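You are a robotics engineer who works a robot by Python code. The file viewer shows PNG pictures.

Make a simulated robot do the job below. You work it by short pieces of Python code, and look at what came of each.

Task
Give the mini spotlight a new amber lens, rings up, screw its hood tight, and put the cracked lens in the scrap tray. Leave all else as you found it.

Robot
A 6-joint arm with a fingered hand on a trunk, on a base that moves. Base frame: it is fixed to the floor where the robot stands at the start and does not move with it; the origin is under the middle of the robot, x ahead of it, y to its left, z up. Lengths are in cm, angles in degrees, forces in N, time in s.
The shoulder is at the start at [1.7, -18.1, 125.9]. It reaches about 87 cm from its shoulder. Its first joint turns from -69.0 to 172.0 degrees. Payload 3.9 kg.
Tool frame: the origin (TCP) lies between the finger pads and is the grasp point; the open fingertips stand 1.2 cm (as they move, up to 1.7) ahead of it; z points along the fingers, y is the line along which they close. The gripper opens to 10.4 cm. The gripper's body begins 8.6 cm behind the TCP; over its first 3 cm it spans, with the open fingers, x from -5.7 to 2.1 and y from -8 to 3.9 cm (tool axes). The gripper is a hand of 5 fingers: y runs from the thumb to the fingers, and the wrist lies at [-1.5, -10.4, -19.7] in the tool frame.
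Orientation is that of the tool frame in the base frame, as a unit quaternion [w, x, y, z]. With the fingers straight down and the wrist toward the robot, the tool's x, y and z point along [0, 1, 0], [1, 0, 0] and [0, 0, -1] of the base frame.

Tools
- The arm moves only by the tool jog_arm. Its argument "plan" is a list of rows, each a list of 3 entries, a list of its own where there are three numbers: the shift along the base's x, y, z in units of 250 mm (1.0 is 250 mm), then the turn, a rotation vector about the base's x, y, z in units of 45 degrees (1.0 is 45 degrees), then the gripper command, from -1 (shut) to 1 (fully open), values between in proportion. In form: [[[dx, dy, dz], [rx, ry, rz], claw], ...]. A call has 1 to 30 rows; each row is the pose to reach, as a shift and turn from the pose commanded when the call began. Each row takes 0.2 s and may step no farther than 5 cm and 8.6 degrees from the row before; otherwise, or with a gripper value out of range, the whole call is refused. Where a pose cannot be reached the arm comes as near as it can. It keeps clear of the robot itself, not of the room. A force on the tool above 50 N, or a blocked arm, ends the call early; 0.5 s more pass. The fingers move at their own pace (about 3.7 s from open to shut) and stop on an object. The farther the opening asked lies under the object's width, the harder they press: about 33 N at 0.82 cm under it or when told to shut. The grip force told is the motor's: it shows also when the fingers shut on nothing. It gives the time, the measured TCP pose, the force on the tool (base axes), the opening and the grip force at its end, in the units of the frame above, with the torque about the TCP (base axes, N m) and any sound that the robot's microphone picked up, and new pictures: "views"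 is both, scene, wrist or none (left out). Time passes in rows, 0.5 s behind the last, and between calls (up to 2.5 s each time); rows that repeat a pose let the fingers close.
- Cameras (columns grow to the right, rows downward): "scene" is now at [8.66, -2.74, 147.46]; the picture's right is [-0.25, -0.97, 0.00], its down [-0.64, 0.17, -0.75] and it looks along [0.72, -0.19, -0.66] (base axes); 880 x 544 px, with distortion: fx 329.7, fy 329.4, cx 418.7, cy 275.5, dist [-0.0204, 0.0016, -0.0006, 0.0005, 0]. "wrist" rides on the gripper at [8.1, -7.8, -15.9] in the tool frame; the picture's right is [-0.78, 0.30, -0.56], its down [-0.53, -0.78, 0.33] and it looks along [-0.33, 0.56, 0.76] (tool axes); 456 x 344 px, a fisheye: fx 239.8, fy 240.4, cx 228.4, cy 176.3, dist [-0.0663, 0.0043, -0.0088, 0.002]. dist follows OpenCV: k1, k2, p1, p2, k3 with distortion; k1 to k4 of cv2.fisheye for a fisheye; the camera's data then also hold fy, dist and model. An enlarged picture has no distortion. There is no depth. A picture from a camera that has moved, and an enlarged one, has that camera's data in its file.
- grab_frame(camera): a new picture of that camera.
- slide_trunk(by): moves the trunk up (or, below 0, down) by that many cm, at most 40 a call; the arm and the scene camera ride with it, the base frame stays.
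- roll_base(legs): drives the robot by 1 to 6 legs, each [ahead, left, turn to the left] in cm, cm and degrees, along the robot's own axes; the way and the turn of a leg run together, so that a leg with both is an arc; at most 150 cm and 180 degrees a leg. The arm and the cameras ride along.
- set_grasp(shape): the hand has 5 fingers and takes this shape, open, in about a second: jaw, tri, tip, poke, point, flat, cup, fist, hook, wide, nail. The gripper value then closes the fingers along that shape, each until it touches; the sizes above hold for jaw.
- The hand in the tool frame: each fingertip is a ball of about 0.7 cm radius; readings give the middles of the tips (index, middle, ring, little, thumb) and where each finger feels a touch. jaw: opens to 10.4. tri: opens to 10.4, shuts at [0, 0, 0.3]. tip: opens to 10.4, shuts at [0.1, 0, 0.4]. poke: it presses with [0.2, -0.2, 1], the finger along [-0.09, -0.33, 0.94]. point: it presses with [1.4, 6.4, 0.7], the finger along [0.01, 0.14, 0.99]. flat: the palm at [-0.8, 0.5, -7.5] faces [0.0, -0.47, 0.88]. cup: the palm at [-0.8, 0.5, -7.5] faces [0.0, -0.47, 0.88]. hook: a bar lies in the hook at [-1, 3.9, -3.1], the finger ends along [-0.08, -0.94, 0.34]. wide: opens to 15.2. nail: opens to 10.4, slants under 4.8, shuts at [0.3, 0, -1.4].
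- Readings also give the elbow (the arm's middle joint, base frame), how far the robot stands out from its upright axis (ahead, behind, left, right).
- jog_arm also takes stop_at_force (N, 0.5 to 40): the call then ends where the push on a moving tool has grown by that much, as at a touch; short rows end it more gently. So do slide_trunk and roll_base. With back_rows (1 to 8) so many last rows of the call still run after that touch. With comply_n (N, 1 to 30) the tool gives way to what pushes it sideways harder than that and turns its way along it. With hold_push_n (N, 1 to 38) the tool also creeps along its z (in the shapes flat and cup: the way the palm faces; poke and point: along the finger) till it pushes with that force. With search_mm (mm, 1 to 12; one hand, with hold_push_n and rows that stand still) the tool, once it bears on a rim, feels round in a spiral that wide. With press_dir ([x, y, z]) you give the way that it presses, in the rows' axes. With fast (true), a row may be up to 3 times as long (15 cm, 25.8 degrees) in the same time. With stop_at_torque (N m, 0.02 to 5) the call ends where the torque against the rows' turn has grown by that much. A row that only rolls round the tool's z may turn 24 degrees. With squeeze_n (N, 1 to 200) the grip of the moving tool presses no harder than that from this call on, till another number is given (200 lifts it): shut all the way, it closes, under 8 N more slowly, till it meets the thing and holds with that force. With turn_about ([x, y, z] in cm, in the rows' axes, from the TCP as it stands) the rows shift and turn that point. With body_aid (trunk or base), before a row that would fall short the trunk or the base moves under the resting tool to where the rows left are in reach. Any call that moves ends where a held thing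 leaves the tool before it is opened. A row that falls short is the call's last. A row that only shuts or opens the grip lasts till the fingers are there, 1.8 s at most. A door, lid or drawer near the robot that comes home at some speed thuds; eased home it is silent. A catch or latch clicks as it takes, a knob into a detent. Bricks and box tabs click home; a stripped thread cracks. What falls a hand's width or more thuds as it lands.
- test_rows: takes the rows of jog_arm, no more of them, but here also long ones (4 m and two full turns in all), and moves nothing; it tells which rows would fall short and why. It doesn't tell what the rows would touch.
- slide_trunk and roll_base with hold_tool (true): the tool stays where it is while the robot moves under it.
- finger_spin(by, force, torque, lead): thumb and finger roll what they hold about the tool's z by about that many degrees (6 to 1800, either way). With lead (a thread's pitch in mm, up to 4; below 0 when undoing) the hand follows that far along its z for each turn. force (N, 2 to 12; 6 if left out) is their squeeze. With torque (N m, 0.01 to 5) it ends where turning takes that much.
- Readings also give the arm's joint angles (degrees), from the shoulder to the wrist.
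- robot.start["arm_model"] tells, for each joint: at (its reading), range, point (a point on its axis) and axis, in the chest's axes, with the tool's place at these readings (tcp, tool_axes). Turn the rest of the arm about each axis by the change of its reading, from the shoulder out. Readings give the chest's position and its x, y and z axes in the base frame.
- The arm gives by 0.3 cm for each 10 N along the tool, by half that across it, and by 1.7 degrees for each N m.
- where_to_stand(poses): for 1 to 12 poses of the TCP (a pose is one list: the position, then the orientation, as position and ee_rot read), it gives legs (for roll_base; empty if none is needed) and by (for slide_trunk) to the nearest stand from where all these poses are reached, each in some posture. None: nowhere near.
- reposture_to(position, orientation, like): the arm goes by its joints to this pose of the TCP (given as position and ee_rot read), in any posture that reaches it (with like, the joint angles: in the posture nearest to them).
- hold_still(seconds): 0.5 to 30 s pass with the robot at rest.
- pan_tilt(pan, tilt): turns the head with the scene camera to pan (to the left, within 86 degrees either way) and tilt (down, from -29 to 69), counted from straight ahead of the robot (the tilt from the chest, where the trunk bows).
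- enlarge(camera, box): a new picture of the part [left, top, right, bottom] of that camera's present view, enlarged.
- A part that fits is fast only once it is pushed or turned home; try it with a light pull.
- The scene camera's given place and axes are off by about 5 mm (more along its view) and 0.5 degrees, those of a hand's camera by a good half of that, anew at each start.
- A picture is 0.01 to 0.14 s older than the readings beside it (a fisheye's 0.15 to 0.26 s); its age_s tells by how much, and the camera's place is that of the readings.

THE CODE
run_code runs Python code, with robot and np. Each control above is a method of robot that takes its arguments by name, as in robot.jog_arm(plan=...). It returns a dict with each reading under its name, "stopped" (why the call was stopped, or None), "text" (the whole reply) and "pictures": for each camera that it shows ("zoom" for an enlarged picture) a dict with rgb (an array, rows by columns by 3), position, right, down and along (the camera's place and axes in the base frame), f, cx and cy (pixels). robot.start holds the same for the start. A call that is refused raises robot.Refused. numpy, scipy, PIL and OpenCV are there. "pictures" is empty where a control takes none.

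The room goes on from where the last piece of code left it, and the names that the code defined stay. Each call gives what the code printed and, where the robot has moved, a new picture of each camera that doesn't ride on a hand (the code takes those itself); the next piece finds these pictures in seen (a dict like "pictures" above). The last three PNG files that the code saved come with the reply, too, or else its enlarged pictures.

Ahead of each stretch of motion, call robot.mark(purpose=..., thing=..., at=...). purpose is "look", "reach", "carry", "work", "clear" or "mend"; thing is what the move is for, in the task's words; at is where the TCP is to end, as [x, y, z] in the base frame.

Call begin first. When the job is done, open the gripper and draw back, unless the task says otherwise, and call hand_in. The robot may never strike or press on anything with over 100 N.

Request:
begin()

```text
The code runs in /workdir/runs/start0.
clock: 0.0
position: [34.52, -27.25, 116.45]
ee_rot: [0.0, 0.707, 0.707, 0.001]
ft_force: [0.5, 0.0, 0.7]
ft_torque: [-0.01, 0.01, 0.0]
finger_gap: 10.35
grasp_force: 0.0
shape: jaw
fingertips: [[0.6, 5.84, 0.29], [-1.08, 5.97, 0.41], [-2.78, 5.92, 0.01], [-4.34, 5.72, -1.89], [0.07, -5.95, 0.19]]
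joint angles: [14.8, 114.2, 0.0, 129.7, -87.8, 56.8, -135.9]
elbow: [1.26, -48.11, 139.61]
trunk travel left (down, up): [-36.3, 9.4]
robot x, y, heading: [0.2, 0.13, 0.2]
stands out: [42.2, 28.4, 28.4, 56.8]
chest position: [-2.31, -0.41, 125.92]
chest axes: [[0.9997, 0.0001, -0.0248], [0.0, 1.0, 0.0035], [0.0248, -0.0035, 0.9997]]
head pan, tilt: [-14.7, 40.2]
at 0 s; pictures: scene
```

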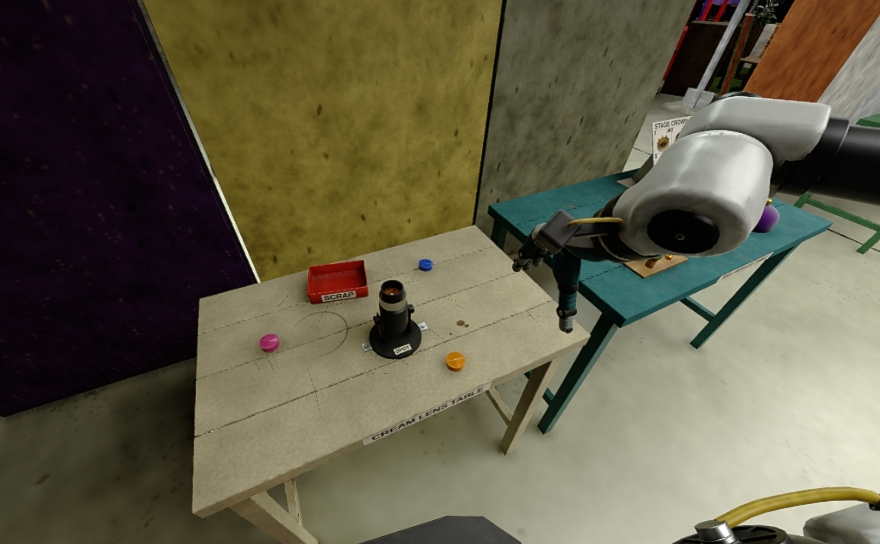

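```python
print(robot.start.keys())
print(robot.start['arm_model'])
from PIL import Image
def save(p,name):
    Image.fromarray(p['rgb']).save(name)
z1=robot.enlarge(camera='scene',box=[345,265,445,365]);print(z1['text']); save(z1['pictures']['zoom'],'a.png')
z2=robot.enlarge(camera='scene',box=[425,335,485,385]); save(z2['pictures']['zoom'],'b.png')
z3=robot.enlarge(camera='scene',box=[230,230,510,400]); save(z3['pictures']['zoom'],'c.png')
print({k:v for k,v in z1['pictures']['zoom'].items() if k!='rgb'})
```

```text
dict_keys(['stopped', 'text', 'clock', 'position', 'ee_rot', 'ft_force', 'ft_torque', 'finger_gap', 'grasp_force', 'shape', 'fingertips', 'joint angles', 'elbow', 'trunk travel left (down, up)', 'robot x, y, heading', 'stands out', 'chest position', 'chest axes', 'head pan, tilt', 'pictures', 'arm_model'])
{'at': [14.85, 114.19, 0.0, 129.72, -87.78, 56.83, -135.86], 'range': [[-66.0, 170.0], [-23.0, 147.0], [0.0, 0.0], [2.0, 144.0], [-164.0, 164.0], [-115.0, 115.0], [-172.0, 172.0]], 'point': [[4.0, -10.72, 0.14], [4.0, -17.69, 0.17], [2.96, -26.73, 4.13], [3.41, -47.83, 14.15], [12.88, -44.27, 14.99], [26.22, -27.84, 11.1], [29.63, -27.87, 6.79]], 'axis': [[-0.0001, -1.0, 0.0035], [-0.9666, -0.0008, -0.2562], [0.0, 0.0, 0.0], [-0.2336, 0.4129, 0.8803], [0.8107, 0.5826, -0.0581], [-0.5455, 0.7155, -0.4364], [0.6215, -0.0039, -0.7834]], 'slides': [False, False, False, False, False, False, False], 'tcp': [37.15, -26.44, -8.37], 'tool_axes': [[0.0001, 1.0, -0.0049], [0.9997, 0.0, 0.0249], [0.0249, -0.0049, -0.9997]]}
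5.40 times; it has an f, cx and cy of its own
{'position': array([  8.66,  -2.74, 147.46]), 'right': array([-0.2532, -0.9674,  0.0029]), 'down': array([-0.6436,  0.1662, -0.7471]), 'along': array([ 0.7223, -0.191 , -0.6647]), 'f': 1780.9, 'cx': 568.5, 'cy': 56.6, 'age_s': 0.111}
at 0 s; pictures: a.png, b.png, c.png
```

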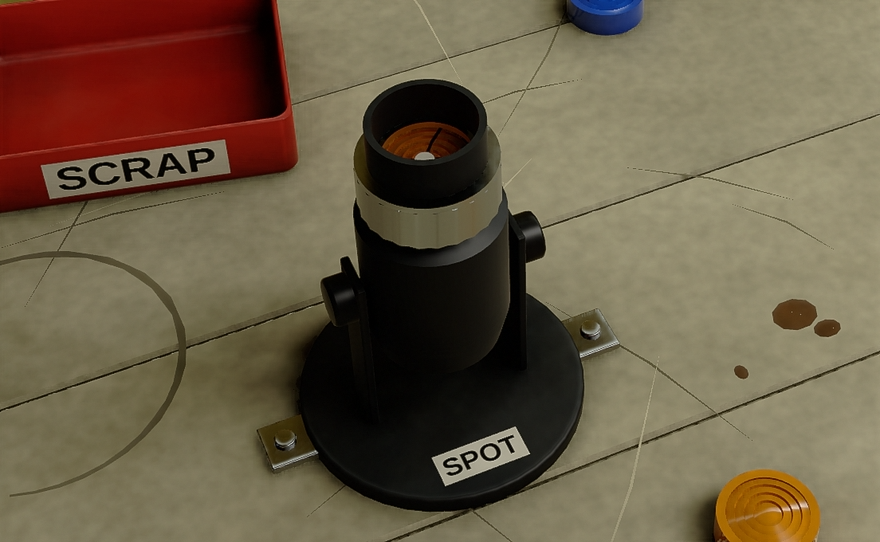

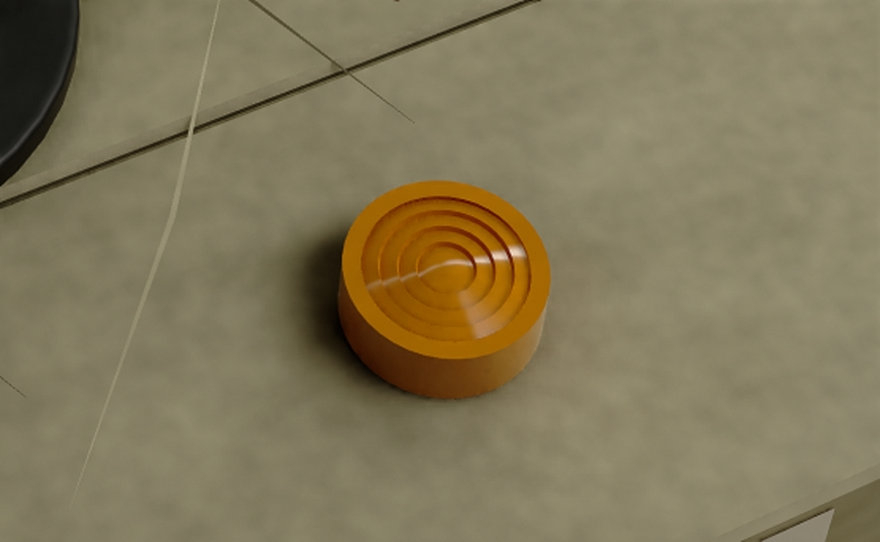

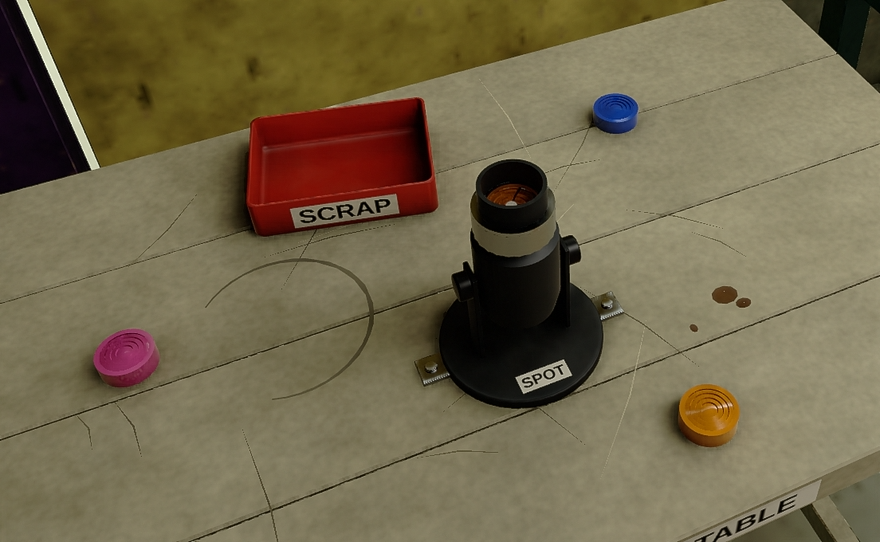

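```python
w=robot.grab_frame(camera='wrist'); print(w['text']); W0=w['pictures']['wrist']; print({k:v for k,v in W0.items() if k!='rgb'})
Image.fromarray(W0['rgb']).resize((912,688),Image.LANCZOS).save('a.png')
z=robot.enlarge(camera='scene',box=[364,272,424,332]); ZH=z['pictures']['zoom']; print(z['text']); save(ZH,'b.png');print({k:v for k,v in ZH.items() if k!='rgb'})
z=robot.enlarge(camera='scene',box=[600,100,820,290]); save(z['pictures']['zoom'],'c.png')
S0=robot.grab_frame(camera='scene')['pictures']['scene'];print({k:v for k,v in S0.items() if k!='rgb'})
```

```text
taken
{'position': array([ 26.85, -19.22, 132.37]), 'right': array([ 0.2972, -0.7777,  0.5539]), 'down': array([-0.7765, -0.5345, -0.3339]), 'along': array([ 0.5557, -0.3309, -0.7627]), 'f': 239.8, 'cx': 228.4, 'cy': 176.3, 'fy': 240.4, 'dist': array([-0.0663,  0.0043, -0.0088,  0.002 ]), 'model': 'fisheye', 'age_s': 0.204}
9.01 times; it has an f, cx and cy of its own
{'position': array([  8.66,  -2.74, 147.46]), 'right': array([-0.2532, -0.9674,  0.0029]), 'down': array([-0.6436,  0.1662, -0.7471]), 'along': array([ 0.7223, -0.191 , -0.6647]), 'f': 2971.7, 'cx': 662.8, 'cy': 31.7, 'age_s': 0.111}
{'position': array([  8.66,  -2.74, 147.46]), 'right': array([-0.2532, -0.9674,  0.0029]), 'down': array([-0.6436,  0.1662, -0.7471]), 'along': array([ 0.7223, -0.191 , -0.6647]), 'f': 329.7, 'cx': 418.7, 'cy': 275.5, 'fy': 329.4, 'dist': array([-0.0204,  0.0016, -0.0006,  0.0005,  0.    ]), 'model': 'radial', 'age_s': 0.111}
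at 0 s; pictures: a.png, b.png, c.png
```

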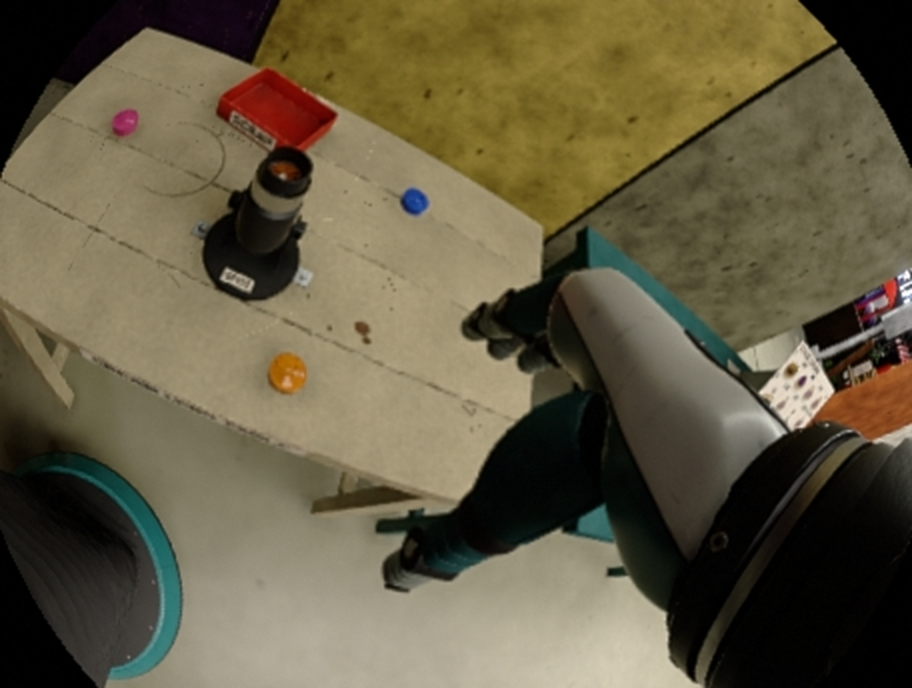

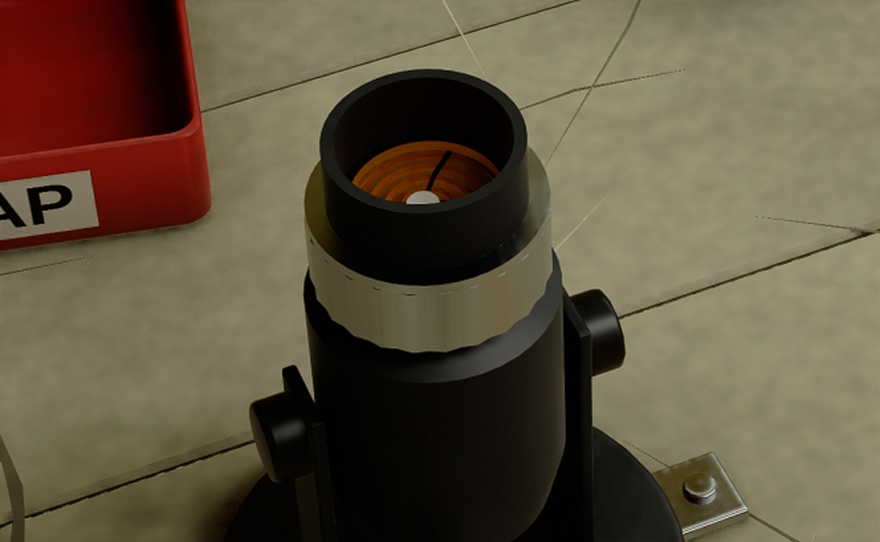

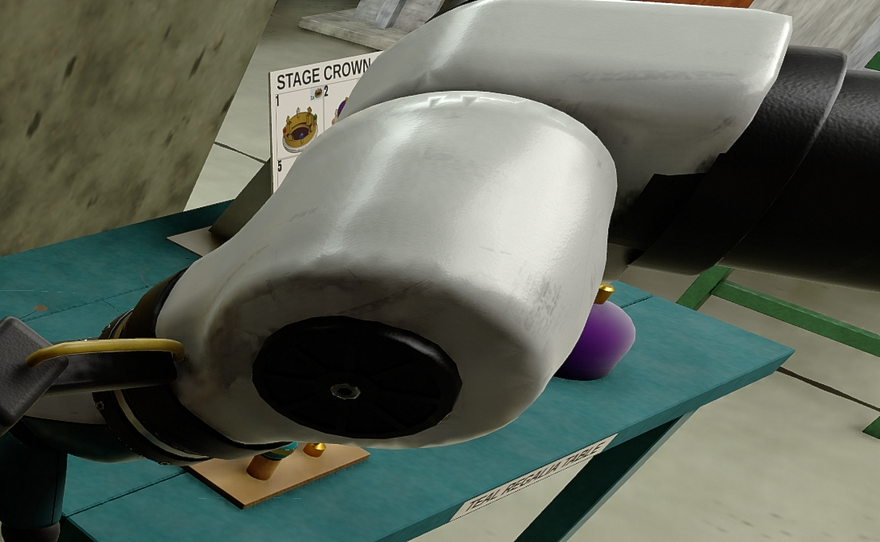

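```python
import cv2
from scipy.spatial.transform import Rotation as Rot
from scipy.optimize import least_squares
def Rm(p):
    R=np.array([p['right'],p['down'],p['along']],float)
    u,s,vt=np.linalg.svd(R); return u@vt
def Km(p): return np.array([[p['f'],0,p['cx']],[0,p.get('fy',p['f']),p['cy']],[0,0,1.]])
def ray(p,uv):
    uv=np.array(uv,float).reshape(-1,1,2)
    m=p.get('model')
    if m=='fisheye': n=cv2.fisheye.undistortPoints(uv,Km(p),np.array(p['dist'],float))
    elif m is not None and 'dist' in p: n=cv2.undistortPoints(uv,Km(p),np.array(p['dist'],float))
    else: n=cv2.undistortPoints(uv,Km(p),None)
    n=n.reshape(-1,2); d=np.c_[n,np.ones(len(n))]@Rm(p)
    d/=np.linalg.norm(d,axis=1)[:,None]
    return d if len(d)>1 else d[0]
def proj(p,X):
    X=np.array(X,float).reshape(-1,3); c=(X-p['position'])@Rm(p).T
    m=p.get('model')
    if m=='fisheye': uv,_=cv2.fisheye.projectPoints(c.reshape(-1,1,3),np.zeros(3),np.zeros(3),Km(p),np.array(p['dist'],float))
    else: uv,_=cv2.projectPoints(c,np.zeros(3),np.zeros(3),Km(p),np.array(p['dist'],float) if (m and 'dist' in p) else None)
    return uv.reshape(-1,2)
def onz(p,uv,z):
    d=ray(p,uv); o=np.array(p['position'])
    if d.ndim==1: return o+d*(z-o[2])/d[2]
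    return o+d*((z-o[2])/d[:,2])[:,None]
def tri(obs):
    A=np.zeros((3,3));b=np.zeros(3);L=[]
    for p,uv in obs:
        d=ray(p,uv);M=np.eye(3)-np.outer(d,d);A+=M;b+=M@p['position'];L.append((M,p['position']))
    X=np.linalg.solve(A,b)
    return X.round(2),[round(float(np.linalg.norm(M@(X-o))),2) for M,o in L]
def zoom(cam,box,name=None):
    p=robot.enlarge(camera=cam,box=[int(round(b)) for b in box])['pictures']['zoom']
    if name: save(p,name)
    return p
def info(p): print({k:v for k,v in p.items() if k!='rgb'}, p['rgb'].shape)
for n,a,b in [('amber',(455.5,359.5),(144,186)),('blue',(425.5,263.5),(207.5,100)),('pink',(268.5,341.5),(62,60.5)),('hood',(392.5,287.5),(144.5,82))]:
    print(n,tri([(S0,a),(W0,b)]))
WZ1=zoom('wrist',[85,65,185,155],'a.png');info(WZ1)
WZ2=zoom('wrist',[120,150,200,210],'b.png');info(WZ2)
WZ3=zoom('wrist',[100,25,220,115],'c.png');info(WZ3)
SZ1=z1['pictures']['zoom'];SZ2=z2['pictures']['zoom'];SZ3=z3['pictures']['zoom']
```

```text
amber (array([ 47.72, -22.15,  83.67]), [0.49, 0.49])
blue (array([ 84.76, -25.2 ,  81.3 ]), [0.5, 0.5])
pink (array([64.36, 19.77, 82.34]), [0.61, 0.61])
hood (array([ 59.16, -10.42,  98.4 ]), [0.32, 0.32])
{'position': array([ 26.85, -19.22, 132.37]), 'right': array([ 0.2972, -0.7777,  0.5539]), 'down': array([-0.7765, -0.5345, -0.3339]), 'along': array([ 0.5557, -0.3309, -0.7627]), 'f': 744.5, 'cx': 592.9, 'cy': 490.9, 'age_s': 0.204} (456, 456, 3)
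{'position': array([ 26.85, -19.22, 132.37]), 'right': array([ 0.2972, -0.7777,  0.5539]), 'down': array([-0.7765, -0.5345, -0.3339]), 'along': array([ 0.5557, -0.3309, -0.7627]), 'f': 1203.9, 'cx': 598.9, 'cy': 207.1, 'age_s': 0.204} (456, 456, 3)
{'position': array([ 26.85, -19.22, 132.37]), 'right': array([ 0.2972, -0.7777,  0.5539]), 'down': array([-0.7765, -0.5345, -0.3339]), 'along': array([ 0.5557, -0.3309, -0.7627]), 'f': 622.0, 'cx': 478.3, 'cy': 590.4, 'age_s': 0.204} (456, 456, 3)
at 0 s; pictures: a.png, b.png, c.png
```

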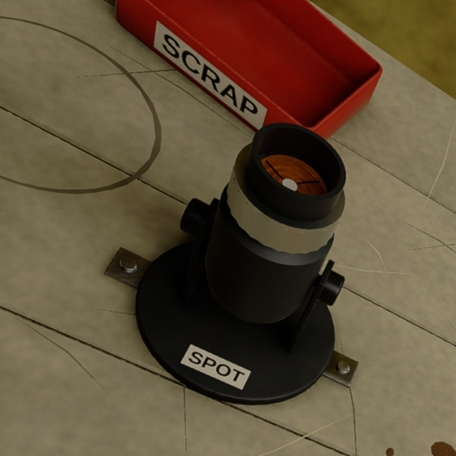

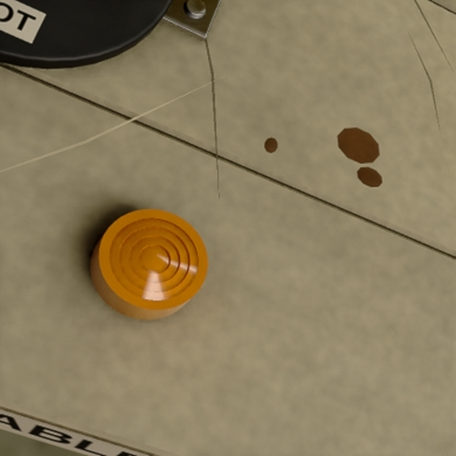

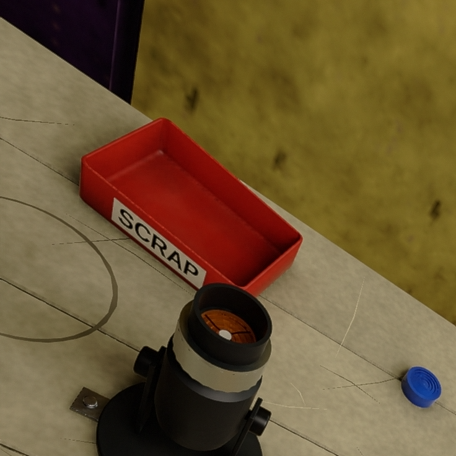

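```python
F={'boltL':[(SZ1,(285,437)),(WZ1,(128.5,263))],
'boltR':[(SZ1,(591,327)),(WZ1,(344,367))],
'st1':[(SZ1,(794.5,314)),(WZ2,(358.5,145))],
'st2':[(SZ1,(827,328)),(WZ2,(369.5,177))],
'st3':[(SZ1,(741,372)),(WZ2,(271,145))],
'amber':[(SZ2,(446,269)),(WZ2,(153,259))],
'hood':[(ZH,(424,140)),(WZ1,(298.5,161))],
's1':[(SZ1,(432,458)),(WZ1,(191,344))],
's2':[(SZ1,(516,427)),(WZ1,(251,371))],
's3':[(SZ1,(530,455)),(WZ1,(243,391))],
's4':[(SZ1,(445,487)),(WZ1,(181,364))],
'c1':[(SZ1,(41,165)),(WZ1,(157,21))],
'c2':[(SZ1,(225,140)),(WZ1,(266,108))],
'c4':[(SZ1,(49,199)),(WZ1,(154,47))],
'blue':[(SZ3,(616,106.5)),(WZ3,(425,384))],
'trayFL':[(SZ3,(252,119)),(WZ3,(163,118))],
'trayFR':[(SZ3,(422,98)),(WZ3,(302,236))],
'trayNL':[(SZ3,(248,208)),(WZ3,(81,158))],
}
for k,v in F.items(): print(k,tri(v))
```

```text
boltL (array([57.86, -3.02, 81.86]), [0.45, 0.45])
boltR (array([ 60.74, -17.97,  81.54]), [0.49, 0.49])
st1 (array([ 59.5 , -27.86,  81.04]), [0.49, 0.49])
st2 (array([ 58.2 , -29.04,  81.16]), [0.51, 0.51])
st3 (array([ 56.75, -24.2 ,  81.14]), [0.49, 0.49])
amber (array([ 47.81, -22.22,  83.38]), [0.48, 0.48])
hood (array([ 59.27, -10.38,  98.29]), [0.33, 0.33])
s1 (array([55.06, -9.15, 81.97]), [0.44, 0.44])
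s2 (array([ 55.79, -13.12,  81.94]), [0.43, 0.43])
s3 (array([ 54.3 , -13.45,  81.68]), [0.49, 0.49])
s4 (array([53.48, -9.44, 81.84]), [0.49, 0.49])
c1 (array([75.8 ,  6.6 , 83.84]), [0.48, 0.48])
c2 (array([75.27, -2.49, 83.96]), [0.41, 0.41])
c4 (array([75.99,  6.68, 81.21]), [0.49, 0.49])
blue (array([ 86.12, -25.66,  80.41]), [0.49, 0.49])
trayFL (array([88.15,  9.55, 84.4 ]), [0.56, 0.56])
trayFR (array([87.49, -6.39, 84.47]), [0.39, 0.39])
trayNL (array([76.31, 10.04, 84.5 ]), [0.31, 0.31])
at 0 s; pictures: none, as the robot has not moved
```

```python
for n,uv in [('NL',(193,511)),('NR',(590,333)),('FR',(475,225)),('FL',(199,298))]:
    print(n,onz(S0,uv,80.7).round(1))
print('legs',onz(S0,(506,452),0).round(1),onz(S0,(545,432),0).round(1))
R0=Rot.from_matrix(np.array([[0,1,0],[1,0,0],[0,0,-1.]]).T)
def ori(yaw): return Rot.from_euler('z',yaw,degrees=True)*R0
def q(R):
    x=R.as_quat(); return [float(x[3]),float(x[0]),float(x[1]),float(x[2])]
def fromq(w): return Rot.from_quat([w[1],w[2],w[3],w[0]])
def pose(p,yaw): return [float(v) for v in p]+q(ori(yaw))
P0=np.array(robot.start['position'])
for yaw in [-60,-30,0,30,60,90,120,150,180]:
    r=robot.test_rows(plan=[[list((np.array([59.3,-10.4,105])-P0)/25),[0,0,yaw/45/2],1],[list((np.array([59.3,-10.4,95])-P0)/25),[0,0,yaw/45],1]])
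    print(yaw,r['text'])
for yaw in [0,30]:
    r=robot.test_rows(plan=[[list((np.array([81,0,84])-P0)/25),[0,0,yaw/45],1]]); print('tray',yaw,r['text'])
r=robot.where_to_stand(poses=[pose([59.3,-10.4,95],0),pose([59.3,-10.4,95],90),pose([81,0,83],20),pose([47.8,-22.2,82],20)])
print(r['text'])
```

```text
NL [32.3 30.7 80.7]
NR [ 48.7 -58.8  80.7]
FR [103.1 -49.1  80.7]
FL [87.5 41.1 80.7]
legs [ 51.1 -52.4   0. ] [ 54.3 -72.7   0. ]
-60 would fall short: row 1, 2 (row 1: joint 2 at its end (1 is at the shoulder); short by 26.1 cm and 24.0 degrees; another posture of the arm reaches the last pose; with body_aid the robot looks for a place from which the rows are in reach)
fingertips at the last pose, as now bent (base frame): [[62.9, -14.9, 94.7], [61.5, -15.8, 94.6], [60.0, -16.7, 95.0], [58.6, -17.3, 96.9], [56.5, -5.1, 94.8]]
-30 would fall short: row 1, 2 (row 1: joint 2 at its end (1 is at the shoulder); short by 25.3 cm and 12.0 degrees; another posture of the arm reaches the last pose; with body_aid the robot looks for a place from which the rows are in reach)
fingertips at the last pose, as now bent (base frame): [[64.8, -12.5, 94.7], [64.0, -14.1, 94.6], [63.2, -15.5, 95.0], [62.2, -16.7, 96.9], [54.3, -7.2, 94.8]]
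0 would fall short: row 1, 2 (row 1: joint 2 at its end (1 is at the shoulder); short by 24.4 cm and 0.0 degrees; no clear posture reaches the last pose from here; it does with the base 0.0 cm ahead and 10.0 to the left; it does with the tool turned by [0.0, 15.0, 0.0] degrees about the base axes; with body_aid the robot looks for a place from which the rows are in reach)
fingertips at the last pose, as now bent (base frame): [[65.3, -9.6, 94.7], [65.4, -11.3, 94.6], [65.4, -13.0, 95.0], [65.2, -14.5, 96.9], [53.6, -10.2, 94.8]]
30 would fall short: row 1, 2 (row 1: joint 2 at its end (1 is at the shoulder); short by 23.3 cm and 11.0 degrees; another posture of the arm reaches the last pose; with body_aid the robot looks for a place from which the rows are in reach)
fingertips at the last pose, as now bent (base frame): [[64.2, -6.7, 94.7], [65.1, -8.2, 94.6], [66.0, -9.6, 95.0], [66.5, -11.0, 96.9], [54.3, -13.1, 94.8]]
60 would fall short: row 1, 2 (row 1: joint 2 at its end (1 is at the shoulder); short by 21.4 cm and 20.0 degrees; another posture of the arm reaches the last pose; with body_aid the robot looks for a place from which the rows are in reach)
fingertips at the last pose, as now bent (base frame): [[61.8, -4.8, 94.7], [63.4, -5.6, 94.6], [64.8, -6.5, 95.0], [66.0, -7.4, 96.9], [56.5, -15.3, 94.8]]
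90 would fall short: row 1, 2 (row 1: joint 2, 6 at its end (1 is at the shoulder); short by 19.4 cm and 28.0 degrees; another posture of the arm reaches the last pose; with body_aid the robot looks for a place from which the rows are in reach)
fingertips at the last pose, as now bent (base frame): [[58.9, -4.4, 94.7], [60.6, -4.3, 94.6], [62.3, -4.3, 95.0], [63.8, -4.5, 96.9], [59.5, -16.1, 94.8]]
120 would fall short: row 1, 2 (row 1: joint 6 at its end (1 is at the shoulder); short by 21.7 cm and 40.0 degrees; the last pose is in reach with the trunk moved by -5.0 cm; with body_aid the robot looks for a place from which the rows are in reach)
fingertips at the last pose, as now bent (base frame): [[56.0, -5.4, 94.7], [57.5, -4.5, 94.6], [58.9, -3.7, 95.0], [60.3, -3.1, 96.9], [62.4, -15.3, 94.8]]
150 would fall short: row 1, 2 (row 1: joint 6 at its end (1 is at the shoulder); short by 23.2 cm and 54.0 degrees; no clear posture reaches the last pose from here; it does with the base 21.2 cm ahead and 21.2 to the left; it does with the tool turned by [-15.0, -26.0, 0.0] degrees about the base axes; with body_aid the robot looks for a place from which the rows are in reach)
fingertips at the last pose, as now bent (base frame): [[54.1, -7.8, 94.7], [54.9, -6.3, 94.6], [55.7, -4.8, 95.0], [56.7, -3.6, 96.9], [64.6, -13.1, 94.8]]
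180 would fall short: row 1, 2 (row 1: joint 6 at its end (1 is at the shoulder); short by 24.4 cm and 68.0 degrees; no clear posture reaches the last pose from here; it does with the base 31.8 cm ahead and 31.8 to the left; with body_aid the robot looks for a place from which the rows are in reach)
fingertips at the last pose, as now bent (base frame): [[53.7, -10.8, 94.7], [53.6, -9.1, 94.6], [53.6, -7.4, 95.0], [53.8, -5.9, 96.9], [65.4, -10.2, 94.8]]
tray 0 would fall short: row 1 (row 1: joint 2 at its end (1 is at the shoulder); short by 54.5 cm and 0.0 degrees; the last pose is in reach with the trunk moved by -30.0 cm; with body_aid the robot looks for a place from which the rows are in reach)
fingertips at the last pose, as now bent (base frame): [[87.0, 0.8, 83.7], [87.1, -0.9, 83.6], [87.1, -2.6, 84.0], [86.9, -4.1, 85.9], [75.3, 0.2, 83.8]]
tray 30 would fall short: row 1 (row 1: joint 2 at its end (1 is at the shoulder); short by 53.3 cm and 25.0 degrees; the last pose is in reach with the trunk moved by -30.0 cm; with body_aid the robot looks for a place from which the rows are in reach)
fingertips at the last pose, as now bent (base frame): [[85.9, 3.7, 83.7], [86.8, 2.2, 83.6], [87.7, 0.8, 84.0], [88.2, -0.6, 85.9], [76.0, -2.7, 83.8]]
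legs: [[7.5, -7.5, 0.0], [0.0, 0.0, 30.0]]
by: 0.0
at 0 s; pictures: scene
```

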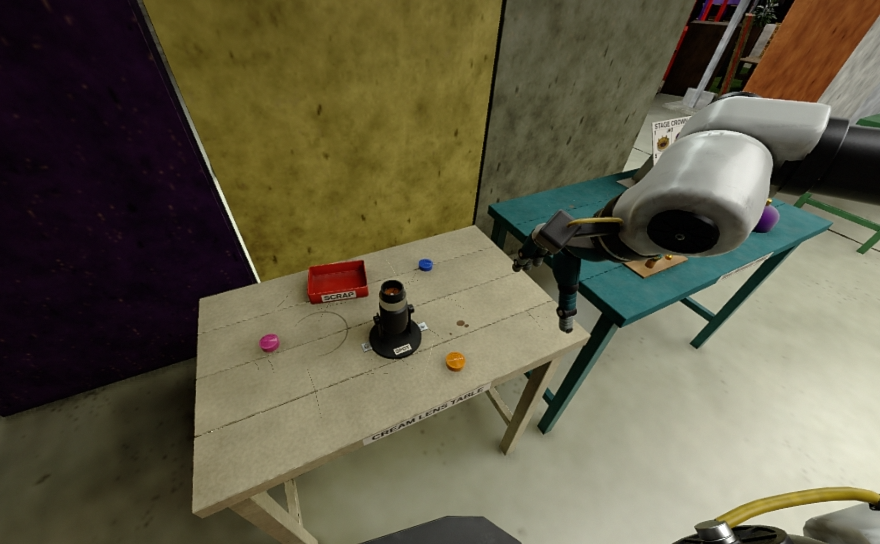

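```python
AM=robot.start['arm_model']
at=np.array(AM['at']);rng=np.array(AM['range']);pts=np.array(AM['point']);axs=np.array(AM['axis'])
act=[0,1,3,4,5,6]
T_ax=np.array(AM['tool_axes']).T
def rotm(a,t):
    a=a/np.linalg.norm(a);K=np.array([[0,-a[2],a[1]],[a[2],0,-a[0]],[-a[1],a[0],0]])
    return np.eye(3)+np.sin(t)*K+(1-np.cos(t))*K@K
def fk_c(qq):
    R=np.eye(3);t=np.zeros(3);P=[];A=[]
    for i in act:
        P.append(R@pts[i]+t);A.append(R@axs[i])
        Ri=rotm(axs[i],np.radians(qq[i]-at[i]))
        t=t+R@(pts[i]-Ri@pts[i]);R=R@Ri
    return R@np.array(AM['tcp'])+t,R@T_ax,np.array(P),np.array(A)
def chest(r): return np.array(r['chest position'],float),np.array(r['chest axes'],float).T
def fk(qq,ch):
    p,R,P,A=fk_c(qq);c,C=ch
    return c+C@p,C@R,c+P@C.T,A@C.T
ch0=chest(robot.start)
print(fk(at,ch0))
def ik(p,R,q0,ch,it=60,lim=True):
    qq=np.array(q0,float).copy();Rt=R.as_matrix()
    for k in range(it):
        x,Rx,P,A=fk(qq,ch)
        e=np.r_[np.array(p)-x,20*Rot.from_matrix(Rt@Rx.T).as_rotvec()]
        if np.linalg.norm(e)<0.01:break
        J=np.r_[np.cross(A,x-P).T,20*A.T]
        d=np.linalg.solve(J.T@J+0.5*np.eye(6),J.T@e)
        m=np.abs(d).max()
        if m>0.3:d*=0.3/m
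        qq[act]+=np.degrees(d)
        if lim: qq=np.clip(qq,rng[:,0],rng[:,1])
    x,Rx,P,A=fk(qq,ch);J=np.r_[np.cross(A,x-P).T,20*A.T]
    return qq,np.linalg.norm(e),np.linalg.svd(J)[1][-1]
rs=np.random.RandomState(0)
def allik(p,R,ch,n=40):
    out=[]
    for k in range(n):
        q0=rs.uniform(rng[:,0],rng[:,1]);qq,e,s=ik(p,R,q0,ch)
        if e<0.05 and not any(np.abs(qq-o[0]).max()<2 for o in out): out.append((qq,s))
    return out
np.set_printoptions(suppress=True,precision=2,linewidth=160)
print('start',[(a.round(0),round(s,1)) for a,s in allik(P0,ori(0),ch0)])
for yaw in [-30,0,30,60,90,120]:
    print(yaw,[(a.round(0),round(s,1),fk(a,ch0)[2][2].round(0)) for a,s in allik([59.3,-10.4,95],ori(yaw),ch0)])
```

```text
(array([ 34.621279, -26.81699 , 116.538651]), array([[-2.15500000e-05,  1.00001761e+00,  9.99700000e-05],
       [ 1.00001716e+00,  1.28200000e-05, -1.39856000e-03],
       [-1.40101000e-03,  9.99700000e-05, -1.00003476e+00]]), array([[  1.692272, -11.13009 , 125.923238],
       [  1.693016, -18.100195, 125.928834],
       [  1.449897, -48.289184, 139.813782],
       [ 10.937888, -44.731177, 140.431134],
       [ 24.177414, -28.286228, 136.268974],
       [ 27.479503, -28.300802, 131.875594]]), array([[-1.31700000e-05, -1.00001226e+00,  1.43000000e-06],
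       [-9.72663780e-01,  4.00000000e-08, -2.32154260e-01],
       [-2.11698480e-01,  4.09795590e-01,  8.87274340e-01],
       [ 8.09015910e-01,  5.82884420e-01, -7.61488300e-02],
       [-5.56159070e-01,  7.16972850e-01, -4.20236430e-01],
       [ 6.01885230e-01, -1.09595000e-03, -7.98591830e-01]]))
start [(array([  35.,   76.,    0.,  130., -103.,   97., -141.]), np.float64(1.9)), (array([  17.,  110.,    0.,  130.,  -89.,   61., -137.]), np.float64(2.1))]
-30 [(array([  35.,  -10.,    0.,   93.,  153.,   93., -157.]), np.float64(9.8), array([ 22., -13., 100.]))]
0 [(array([ 35., -19.,   0.,  88., -19., -84.,   1.]), np.float64(10.5), array([ 21.,  -7., 101.]))]
30 [(array([  38.,    7.,    0.,   82., -156.,   86.,  153.]), np.float64(10.7), array([ 24., -22., 101.])), (array([ 38., -11.,   0.,  88.,   7., -91., -24.]), np.float64(10.5), array([ 23., -12., 101.]))]
60 [(array([  45.,    9.,    0.,   65., -141.,   91.,  122.]), np.float64(9.3), array([ 27., -23., 104.])), (array([ 44.,  -4.,   0.,  79.,  28., -99., -47.]), np.float64(10.2), array([ 26., -16., 104.]))]
90 [(array([  57.,    8.,    0.,   41., -138.,   99.,   90.]), np.float64(6.0), array([ 31., -22., 110.])), (array([  55.,   -2.,    0.,   60.,   38., -108.,  -74.]), np.float64(6.7), array([ 30., -17., 109.]))]
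120 []
at 0 s; pictures: none, as the robot has not moved
```

```python
import time
def chest_at(dx,dy,h,dz=0):
    Rz=Rot.from_euler('z',h,degrees=True).as_matrix()
    return Rz@ch0[0]+np.array([dx,dy,dz]),Rz@ch0[1]
def margin(qq): return min(np.min((qq-rng[:,0])[act]),np.min((rng[:,1]-qq)[act]))
# map in robot frame: yaw ranges for both branches
qA=at.copy(); qB=np.array([40,30,0,85,-130,90,150.])
def yawset(p,ch,seedfn):
    res={}
    for yaw in range(-90,181,30):
        best=None
        for q0 in seedfn(yaw):
            qq,e,s=ik(p,ori(yaw),q0,ch,it=30)
            if e<0.05: best=(qq,s);break
        if best: res[yaw]=best
    return res
t=time.time()
for z in [96,82]:
  for x in [35,45,55,65]:
    for y in [-10,-20,-30,-40,-50]:
        out=[]
        for yaw in [-60,-30,0,30,60,90,120]:
            s=allik([x,y,z],ori(yaw),ch0,n=10)
            out.append(f"{yaw}:"+'/'.join(sorted(f"{a[1]:.0f},{a[4]:.0f},{a[5]:.0f},{a[6]:.0f}" for a,_ in s)))
        print(z,x,y,'  '.join(out))
  if time.time()-t>100: break
print(time.time()-t)
```

```text
96 35 -10 -60:  -30:  0:  30:17,-147,101,172  60:21,-127,102,147  90:  120:
96 35 -20 -60:  -30:  0:-14,-12,-107,-12/45,-145,93,-148  30:113,7,-30,85  60:119,45,-9,31/120,-30,8,104/49,-104,81,144  90:34,81,-109,-44/37,-101,105,114  120:145,0,45,37
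96 35 -30 -60:-5,-39,-110,37  -30:11,-9,-107,28/65,-145,92,-114  0:  30:  60:85,-68,48,121  90:114,-25,46,68/55,-87,97,101/62,100,-89,-58  120:
96 35 -40 -60:35,2,-112,69/98,33,-83,128  -30:  0:  30:  60:  90:75,112,-86,-76  120:
96 35 -50 -60:  -30:  0:  30:  60:  90:108,-18,75,45/64,-87,108,67/70,107,-101,-90  120:120,-18,86,19
96 45 -10 -60:  -30:  0:  30:-22,-4,-107,-32  60:14,-134,102,137  90:11,-128,114,109  120:
96 45 -20 -60:  -30:-21,-38,-95,13  0:28,-154,96,-166  30:8,27,-105,-15  60:19,53,-107,-32/32,-117,94,133  90:26,-115,111,103  120:
96 45 -30 -60:-4,-37,-106,42  -30:40,-159,99,-139/6,-12,-102,24  0:123,14,-30,111/25,22,-96,14/52,-134,78,-162  30:119,27,-7,70/41,53,-85,-5/53,-112,73,159  60:126,9,26,68/147,-150,-34,-112/42,73,-93,-36  90:136,10,51,48/34,78,-115,-63/38,-108,110,93  120:145,5,70,30
96 45 -40 -60:135,49,-53,145/19,-13,-107,51/47,-164,106,-119  -30:115,30,-46,113/36,15,-94,41/62,-141,80,-135  0:58,45,-70,26  30:108,-27,21,113/64,74,-65,-12  60:118,1,42,69/53,-95,89,108/54,86,-89,-49  90:130,6,65,45/45,-108,113,77  120:
96 45 -50 -60:118,47,-53,125/131,-105,39,-77/40,9,-98,60  -30:115,-106,28,-118/62,35,-73,50/75,-126,61,-143  0:100,-64,24,162/77,-95,48,169  30:65,-87,69,124/70,88,-65,-31  60:55,-99,96,89/56,86,-96,-66  90:48,-126,114,53  120:
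96 55 -10 -60:  -30:  0:  30:-14,4,-98,-25/7,-155,91,156  60:-6,27,-106,-44/10,-139,96,127  90:8,-135,106,98  120:
96 55 -20 -60:-17,-49,-97,52  -30:-14,-31,-91,23  0:-5,-5,-94,-1  30:23,-139,87,154  60:11,44,-105,-44/22,-128,95,121  90:19,-129,108,90  120:
96 55 -30 -60:-3,-34,-99,49/16,163,108,-135  -30:4,-14,-94,24  0:14,14,-92,3/144,-4,-9,148  30:23,41,-93,-21  60:144,35,39,59/32,-119,94,111  90:28,-128,108,77  120:
96 55 -40 -60:12,-19,-97,49  -30:21,3,-90,26  0:31,31,-84,3  30:147,-149,-33,-87/36,54,-87,-28/44,-117,79,133  60:34,62,-101,-62/39,-118,94,96  90:27,45,-110,-105  120:
96 55 -50 -60:25,-7,-90,48  -30:34,17,-81,24/49,-147,74,-164  0:42,43,-77,-6  30:42,59,-85,-44/47,-115,79,113  60:  90:  120:
96 65 -10 -60:-13,138,97,-123/-22,-48,-88,74  -30:-21,-38,-80,38/-8,155,88,-153  0:-16,-16,-79,5  30:-9,8,-84,-23/5,-157,79,149  60:-4,28,-91,-51/7,-143,83,115  90:  120:
96 65 -20 -60:-12,-42,-88,64  -30:-10,-27,-81,31  0:-4,-4,-82,1  30:3,21,-86,-27  60:16,-137,84,106/7,37,-92,-57  90:  120:
96 65 -30 -60:-2,-33,-86,58/11,158,93,-133  -30:3,-15,-81,27  0:24,-156,75,170/9,9,-80,-3  30:15,32,-84,-33/25,-137,76,132  60:16,41,-89,-71  90:  120:
96 65 -40 -60:9,-24,-81,53  -30:14,-4,-76,22  0:20,21,-76,-9  30:24,39,-80,-46  60:  90:  120:
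96 65 -50 -60:18,-19,-69,49  -30:23,5,-67,15  0:28,28,-66,-24  30:  60:  90:  120:
82 35 -10 -60:  -30:-23,148,72,-165  0:  30:12,-153,74,157  60:-11,22,-99,-55/16,-134,82,127  90:-6,34,-114,-74  120:
82 35 -20 -60:  -30:  0:-9,-6,-75,-6  30:38,-133,60,162/9,24,-80,-22  60:20,49,-87,-43/36,-114,72,124  90:20,60,-105,-68/30,-113,94,95  120:
82 35 -30 -60:-4,-35,-86,55  -30:7,-14,-76,33  0:25,14,-66,16/57,-145,51,-151  30:139,143,34,-37/43,45,-57,-9/58,-110,43,154  60:127,88,16,-17/48,72,-67,-45/50,-95,64,111  90:40,78,-94,-74/42,-101,91,84  120:35,-115,113,58
82 35 -40 -60:  -30:38,6,-67,54/68,-153,57,-115  0:59,26,-41,38/79,-127,27,-152/98,-27,-20,124  30:112,130,8,-44/118,-131,-16,-136/68,-79,34,127/73,67,-29,-10  60:58,-81,65,95/64,93,-59,-60  90:50,-95,93,69  120:
82 35 -50 -60:45,6,-76,79/69,-152,68,-98  -30:66,16,-44,74/85,-141,34,-111  0:  30:116,-150,-30,-119/68,-62,43,104/82,110,-28,-48  60:58,-78,77,78/64,102,-70,-78  90:52,-102,100,50/52,85,-101,-104  120:48,-128,113,21
82 45 -10 -60:  -30:  0:  30:-16,3,-82,-33  60:-7,24,-95,-53  90:-4,35,-109,-76/10,-134,98,93  120:6,-141,112,65
82 45 -20 -60:-20,-51,-81,58/-3,146,95,-130  -30:-16,-33,-73,26  0:-6,-5,-75,-2  30:26,-136,68,152/6,23,-81,-25  60:13,44,-91,-50/26,-122,80,117  90:12,52,-107,-76/22,-123,98,87  120:17,-135,114,58
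82 45 -30 -60:-3,-34,-85,57  -30:4,-14,-76,30  0:17,14,-72,6  30:28,43,-73,-22  60:30,61,-85,-53  90:26,63,-105,-83/32,-116,98,76  120:27,-132,113,46
82 45 -40 -60:15,-17,-84,59  -30:25,4,-72,37  0:37,32,-61,9  30:44,61,-64,-29/48,-103,58,127  60:43,-102,80,91  90:34,66,-105,-97  120:
82 45 -50 -60:30,-2,-77,61/48,-164,74,-121  -30:40,19,-61,37  0:49,49,-52,0/56,-107,45,154  30:51,75,-64,-46  60:44,74,-88,-84/46,-106,85,70  90:  120:
82 55 -10 -60:  -30:-10,152,77,-151  0:-19,-20,-67,2  30:-11,7,-76,-29  60:-5,27,-87,-55/8,-140,78,114  90:-3,35,-98,-82/7,-138,89,83  120:
82 55 -20 -60:-14,-47,-80,66  -30:-11,-30,-70,33  0:-4,-4,-70,0  30:19,-141,68,142/4,22,-77,-29  60:9,40,-88,-58  90:8,44,-100,-88  120:
82 55 -30 -60:-2,-34,-80,61/13,162,88,-126  -30:3,-15,-71,31  0:11,11,-69,-0  30:18,37,-74,-32  60:20,51,-87,-65/28,-121,79,95  90:17,46,-97,-102  120:
82 55 -40 -60:  -30:17,-1,-67,29/33,-163,65,-156  0:25,26,-64,-4  30:30,50,-71,-42/36,-116,64,117  60:28,56,-85,-81  90:  120:
82 55 -50 -60:  -30:28,12,-60,23/41,-151,54,-168  0:34,40,-59,-17/42,-122,51,141  30:  60:  90:  120:
82 65 -10 -60:-11,138,77,-106  -30:-18,-41,-60,52  0:-14,-17,-57,9  30:-8,11,-63,-29  60:-3,32,-67,-66  90:  120:
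82 65 -20 -60:-1,147,77,-117/-11,-44,-69,80  -30:-8,-30,-61,41  0:-3,-4,-59,2  30:14,-143,58,130/3,23,-65,-35  60:  90:  120:
82 65 -30 -60:-1,-36,-65,72  -30:2,-18,-59,34  0:20,-154,53,163/8,9,-58,-5  30:13,34,-64,-45/21,-132,55,114  60:  90:  120:
82 65 -40 -60:8,-31,-56,68  -30:12,-7,-53,27  0:18,22,-53,-17/27,-141,45,144  30:  60:  90:  120:
82 65 -50 -60:  -30:  0:  30:  60:  90:  120:
43.99763560295105
at 0 s; pictures: none, as the robot has not moved
```

```python
qF=np.array([38,15,0,90,14,-90,0.])
def yrange(p,ch,h,mm=4,smin=3.5):
    qq,e,s=ik(p,ori(h+10),qF,ch)
    if e>0.05 or margin(qq)<mm or s<smin: return None
    out=[]
    for sg in (-1,1):
        y=h+10;q1=qq
        while True:
            q2,e,s=ik(p,ori(y+5*sg),q1,ch,it=20)
            if e>0.05 or margin(q2)<mm or s<smin:break
            y+=5*sg;q1=q2
        out.append(y)
    return out
for h in [10,20,30]:
  for dx,dy in [(0,0),(4,0),(7,0),(4,5),(7,-5),(4,10),(9,-3)]:
    ch=chest_at(dx,dy,h)
    print(h,dx,dy,'edge %.0f'%(37.3-0.984*dx-0.18*dy),'hood',yrange([59.3,-10.4,95],ch,h),'hi',yrange([59.3,-10.4,103],ch,h),'amber',yrange([47.8,-22.2,82],ch,h),yrange([50,-20,99],ch,h),'tray',yrange([80.5,-1,83],ch,h),yrange([80,-1,90],ch,h))
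```

```text
10 0 0 edge 37 hood [-85, 90] hi [-65, 65] amber [-100, 110] [-55, 90] tray None None
10 4 0 edge 33 hood [-80, 80] hi [-35, 45] amber [-95, 110] [-55, 95] tray None None
10 7 0 edge 30 hood [-20, 80] hi None amber [-95, 115] None tray None [-15, 30]
10 4 5 edge 32 hood [-80, 85] hi [-60, 65] amber [-95, 115] None tray None None
10 7 -5 edge 31 hood [15, 75] hi [15, 25] amber [-100, 110] None tray None None
10 4 10 edge 32 hood [-75, 85] hi [-50, 75] amber [-95, 115] None tray None None
10 9 -3 edge 29 hood [10, 70] hi None amber [-95, 115] None tray None [-25, 45]
20 0 0 edge 37 hood [-70, 95] hi [-45, 85] amber [-85, 125] None tray None None
20 4 0 edge 33 hood [-65, 100] hi [10, 90] amber [-80, 35] None tray None [-20, 35]
20 7 0 edge 30 hood [-60, 100] hi [25, 95] amber None None tray [-20, 35] [-40, 55]
20 4 5 edge 32 hood [-60, 100] hi [0, 95] amber None None tray None [-30, 35]
20 7 -5 edge 31 hood [-65, 95] hi None amber [-85, 130] None tray None [-30, 50]
20 4 10 edge 32 hood [-55, 105] hi None amber None None tray None [-40, 35]
20 9 -3 edge 29 hood [-65, 100] hi None amber [-85, 35] None tray [-25, 50] [-45, 65]
30 0 0 edge 37 hood [-45, 110] hi None amber None None tray None None
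30 4 0 edge 33 hood None hi None amber None None tray None [-45, 55]
30 7 0 edge 30 hood None hi None amber None None tray [-45, 55] [-60, 70]
30 4 5 edge 32 hood None hi None amber None None tray [-35, 40] [-50, 55]
30 7 -5 edge 31 hood [-45, 120] hi None amber None None tray [-30, 55] [-50, 70]
30 4 10 edge 32 hood None hi None amber None None tray None [-60, 55]
30 9 -3 edge 29 hood None hi None amber None None tray [-45, 65] [-65, 80]
at 0 s; pictures: none, as the robot has not moved
```

```python
def lean(yaw,l,az=10):
    ax=np.array([np.sin(np.radians(az)),-np.cos(np.radians(az)),0])
    return Rot.from_rotvec(ax*np.radians(l))*ori(yaw)
for h,dx,dy in [(10,2,0),(12,3,0),(14,3,0),(12,3,3),(14,2,2),(15,3,2),(16,4,0)]:
    ch=chest_at(dx,dy,h)
    tr=[]
    for l in [0,8,12,16,20]:
        qq,e,s=ik([80.5,-1,83],lean(10,l),qF,ch); tr.append((l,round(e,1),round(qq[3]),round(s,1)))
    print(h,dx,dy,'hood',yrange([59.3,-10.4,95],ch,h),'hi',yrange([59.3,-10.4,102],ch,h),'amber',yrange([47.8,-22.2,82],ch,h),yrange([53,-18,99],ch,h),'park',yrange([62,-30,83],ch,h),[tuple(float(x) for x in t) for t in tr])
ch=chest_at(3,0,14)
for tgt,yaw in [([59,-16,104],20),([59,-16,104],-20),([59,-16,104],-40),([58,-20,104],-30)]:
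    qq,e,s=ik(tgt,ori(yaw),qF,ch);print(tgt,yaw,qq,e,s)
    for t in np.linspace(0,1,11):
        x,R,P,A=fk(at+(qq-at)*t,ch);print('   ',x.round(0),R[:,2].round(2),P[2].round(0))
```

```text
10 2 0 hood [-80, 85] hi [-65, 65] amber [-95, 110] [-60, 85] park [-110, 75] [(0.0, 4.9, 21.0, 2.2), (8.0, 3.3, 21.0, 2.4), (12.0, 2.5, 24.0, 2.9), (16.0, 2.5, 2.0, 0.8), (20.0, 2.2, 2.0, 0.3)]
12 3 0 hood [-78, 87] hi [-63, 67] amber [-93, 112] [-53, 92] park [-123, 82] [(0.0, 3.5, 21.0, 2.2), (8.0, 1.8, 22.0, 2.5), (12.0, 1.2, 19.0, 2.0), (16.0, 0.5, 2.0, 0.3), (20.0, 0.0, 4.0, 0.0)]
14 3 0 hood [-76, 89] hi [-56, 69] amber [-91, 119] [-46, 94] park [-126, 84] [(0.0, 2.9, 21.0, 2.2), (8.0, 1.2, 22.0, 2.6), (12.0, 0.7, 2.0, 0.8), (16.0, 0.0, 14.0, 1.1), (20.0, 0.0, 22.0, 2.0)]
12 3 3 hood [-78, 87] hi [-58, 72] amber [-93, 117] [-43, 92] park [-118, 72] [(0.0, 3.0, 21.0, 2.1), (8.0, 1.3, 22.0, 2.5), (12.0, 0.6, 2.0, 1.1), (16.0, 0.0, 15.0, 1.1), (20.0, 0.0, 24.0, 2.4)]
14 2 2 hood [-76, 89] hi [-56, 74] amber [-91, 119] [-41, 94] park [-116, 74] [(0.0, 3.5, 21.0, 2.1), (8.0, 1.8, 22.0, 2.4), (12.0, 1.0, 25.0, 3.1), (16.0, 0.5, 2.0, 0.7), (20.0, 0.0, 11.0, 0.5)]
15 3 2 hood [-70, 90] hi [-55, 80] amber [-90, 120] None park [-125, 80] [(0.0, 2.3, 21.0, 2.1), (8.0, 0.6, 17.0, 1.5), (12.0, 0.0, 18.0, 1.8), (16.0, 0.0, 27.0, 3.4), (20.0, 0.0, 31.0, 3.3)]
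16 4 0 hood [-69, 91] hi [-54, 76] amber [-89, 121] None park [-134, 91] [(0.0, 1.5, 21.0, 2.2), (8.0, 0.0, 20.0, 2.1), (12.0, 0.0, 29.0, 3.9), (16.0, 0.0, 34.0, 4.3), (20.0, 0.0, 37.0, 3.8)]
[59, -16, 104] 20 [  30.79   20.04    0.    117.18   24.67 -107.4     5.81] 0.003421499991799497 6.088636434061428
    [ 43. -18. 117.] [ 0. -0. -1.] [ 16. -47. 140.]
    [ 43.  -8. 122.] [-0.04  0.6  -0.8 ] [ 17. -48. 135.]
    [ 44.  -3. 133.] [-0.07  0.96 -0.26] [ 19. -49. 130.]
    [ 46.  -6. 143.] [-0.03  0.92  0.38] [ 20. -48. 125.]
    [ 49. -14. 150.] [0.11 0.51 0.85] [ 22. -47. 120.]
    [ 55. -24. 151.] [ 0.32 -0.06  0.94] [ 24. -45. 115.]
    [ 60. -32. 144.] [ 0.54 -0.55  0.64] [ 25. -42. 111.]
    [ 64. -35. 133.] [ 0.66 -0.75  0.08] [ 27. -38. 107.]
    [ 66. -33. 121.] [ 0.61 -0.63 -0.49] [ 28. -34. 104.]
    [ 64. -25. 111.] [ 0.37 -0.32 -0.87] [ 29. -29. 102.]
    [ 59. -16. 104.] [-0.  0. -1.] [ 29. -24. 100.]
[59, -16, 104] -20 [  34.43    1.37    0.    110.42  -19.54 -110.29   21.26] 8.797868608242197e-05 8.117727913140563
    [ 43. -18. 117.] [ 0. -0. -1.] [ 16. -47. 140.]
    [ 45.  -8. 122.] [ 0.01  0.61 -0.79] [ 18. -48. 134.]
    [ 46.  -4. 132.] [-0.01  0.97 -0.25] [ 20. -49. 128.]
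    [ 47.  -7. 143.] [-0.01  0.91  0.4 ] [ 21. -48. 122.]
    [ 49. -15. 150.] [0.03 0.47 0.88] [ 23. -45. 116.]
    [ 53. -25. 150.] [ 0.14 -0.15  0.98] [ 25. -42. 111.]
    [ 57. -34. 144.] [ 0.28 -0.68  0.67] [ 27. -37. 107.]
    [ 61. -37. 134.] [ 0.38 -0.92  0.11] [ 28. -32. 103.]
    [ 63. -35. 121.] [ 0.38 -0.8  -0.47] [ 29. -26. 101.]
    [ 62. -27. 111.] [ 0.25 -0.43 -0.87] [ 29. -20. 100.]
    [ 59. -16. 104.] [-0. -0. -1.] [ 29. -13. 100.]
[59, -16, 104] -40 [  37.03   -3.62    0.    103.15  -35.35 -111.09   34.26] 0.007727111469366682 9.645781489384687
    [ 43. -18. 117.] [ 0. -0. -1.] [ 16. -47. 140.]
    [ 45.  -9. 123.] [ 0.04  0.62 -0.79] [ 18. -48. 134.]
    [ 47.  -5. 133.] [ 0.04  0.97 -0.23] [ 20. -49. 127.]
    [ 49.  -8. 143.] [0.02 0.9  0.43] [ 22. -47. 121.]
    [ 51. -16. 150.] [0.04 0.43 0.9 ] [ 24. -45. 115.]
    [ 54. -26. 150.] [ 0.1  -0.21  0.97] [ 26. -41. 110.]
    [ 57. -35. 144.] [ 0.2  -0.74  0.64] [ 28. -36. 106.]
    [ 60. -38. 133.] [ 0.28 -0.96  0.07] [ 29. -30. 103.]
    [ 62. -36. 121.] [ 0.28 -0.82 -0.5 ] [ 30. -24. 101.]
    [ 62. -27. 111.] [ 0.19 -0.44 -0.88] [ 30. -17. 100.]
    [ 59. -16. 104.] [ 0. -0. -1.] [ 30. -10. 101.]
[58, -20, 104] -30 [  32.9     6.73    0.    111.76  -19.65 -113.37   29.2 ] 0.0002241154864623447 7.711121883971625
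    [ 43. -18. 117.] [ 0. -0. -1.] [ 16. -47. 140.]
    [ 45.  -8. 122.] [ 0.01  0.61 -0.79] [ 18. -48. 134.]
    [ 46.  -4. 132.] [-0.    0.97 -0.24] [ 19. -49. 128.]
    [ 47.  -7. 143.] [-0.    0.91  0.41] [ 21. -48. 123.]
    [ 49. -15. 150.] [0.04 0.46 0.88] [ 23. -46. 117.]
    [ 52. -25. 151.] [ 0.15 -0.17  0.97] [ 25. -43. 112.]
    [ 56. -34. 145.] [ 0.28 -0.7   0.66] [ 26. -39. 108.]
    [ 60. -39. 134.] [ 0.37 -0.92  0.1 ] [ 28. -34. 104.]
    [ 61. -37. 122.] [ 0.36 -0.8  -0.48] [ 29. -28. 102.]
    [ 61. -30. 111.] [ 0.23 -0.43 -0.87] [ 29. -22. 100.]
    [ 58. -20. 104.] [-0.  0. -1.] [ 29. -16.  99.]
at 0 s; pictures: none, as the robot has not moved
```

```python
def follow(q0,ch,p1,y0,y1,n=12,mm=3,smin=1.2):
    p0=fk(q0,ch)[0];qq=q0;ms=99
    for t in np.linspace(0,1,n+1)[1:]:
        q2,e,s=ik(p0+(np.array(p1)-p0)*t,ori(y0+(y1-y0)*t),qq,ch,it=15)
        if e>0.1 or margin(q2)<mm or s<smin or np.abs(q2-qq).max()>35: return None
        qq=q2;ms=min(ms,s)
    return qq
def yr(qq,p,y0,ch,mm=4,smin=2.5):
    out=[]
    for sg in (-1,1):
        y=y0;q1=qq
        while abs(y-y0)<300:
            q2,e,s=ik(p,ori(y+10*sg),q1,ch,it=15)
            if e>0.05 or margin(q2)<mm or s<smin or np.abs(q2-q1).max()>35:break
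            y+=10*sg;q1=q2
        out.append(y)
    return out
t=time.time()
for dz in [0,-10,-20]:
  for h in [20,30,40,50]:
    for dx,dy in [(0,0),(4,0),(2,12),(0,22)]:
        ch=chest_at(dx,dy,h,dz)
        for dyaw in [0,30,60,90,-30]:
            qh=follow(at,ch,[59.3,-10.4,102],h,h+dyaw)
            if qh is not None:
                ql=follow(qh,ch,[59.3,-10.4,95],h+dyaw,h+dyaw,n=3)
                if ql is not None:break
        else: continue
        y0=h+dyaw
        am=[y for y in range(y0-60,y0+91,30) if follow(qh,ch,[47.8,-22.2,82],y0,y,n=8) is not None]
        tr=[y for y in range(y0-60,y0+91,30) if follow(qh,ch,[80.5,-1,83],y0,y,n=8) is not None]
        print(dz,h,dx,dy,'y0',y0,ql.round(0),'hood',yr(ql,[59.3,-10.4,95],y0,ch),'amber',am,'tray',tr)
print(time.time()-t)
```

```text
0 20 2 12 y0 -10 [ -44.  140.    0.  102. -124.   25.  -71.] hood [-10, -10] amber [] tray []
-10 20 0 0 y0 20 [ -36.  143.    0.   98.  -61.   11. -155.] hood [20, 20] amber [-10] tray []
-10 20 2 12 y0 -10 [ -24.  129.    0.  103. -100.   36. -106.] hood [-30, 20] amber [-70] tray []
-10 30 0 0 y0 30 [ -19.  114.    0.  100.  -82.   29. -161.] hood [-10, 30] amber [] tray []
-10 30 4 0 y0 0 [ -20.  132.    0.  114. -108.   40.  -93.] hood [-10, 20] amber [-60] tray []
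-20 20 4 0 y0 20 [ -17.  141.    0.  105.  -59.   25. -157.] hood [20, 20] amber [-40] tray []
-20 20 2 12 y0 -10 [ -10.  129.    0.  101.  -85.   46. -124.] hood [-30, 10] amber [] tray []
-20 30 0 0 y0 0 [ -11.  133.    0.  103.  -84.   44. -120.] hood [-10, 20] amber [-60] tray []
-20 30 4 0 y0 30 [   5.  107.    0.  107.  -85.   53. -160.] hood [-20, 30] amber [] tray []
2.5836968421936035
at 0 s; pictures: none, as the robot has not moved
```

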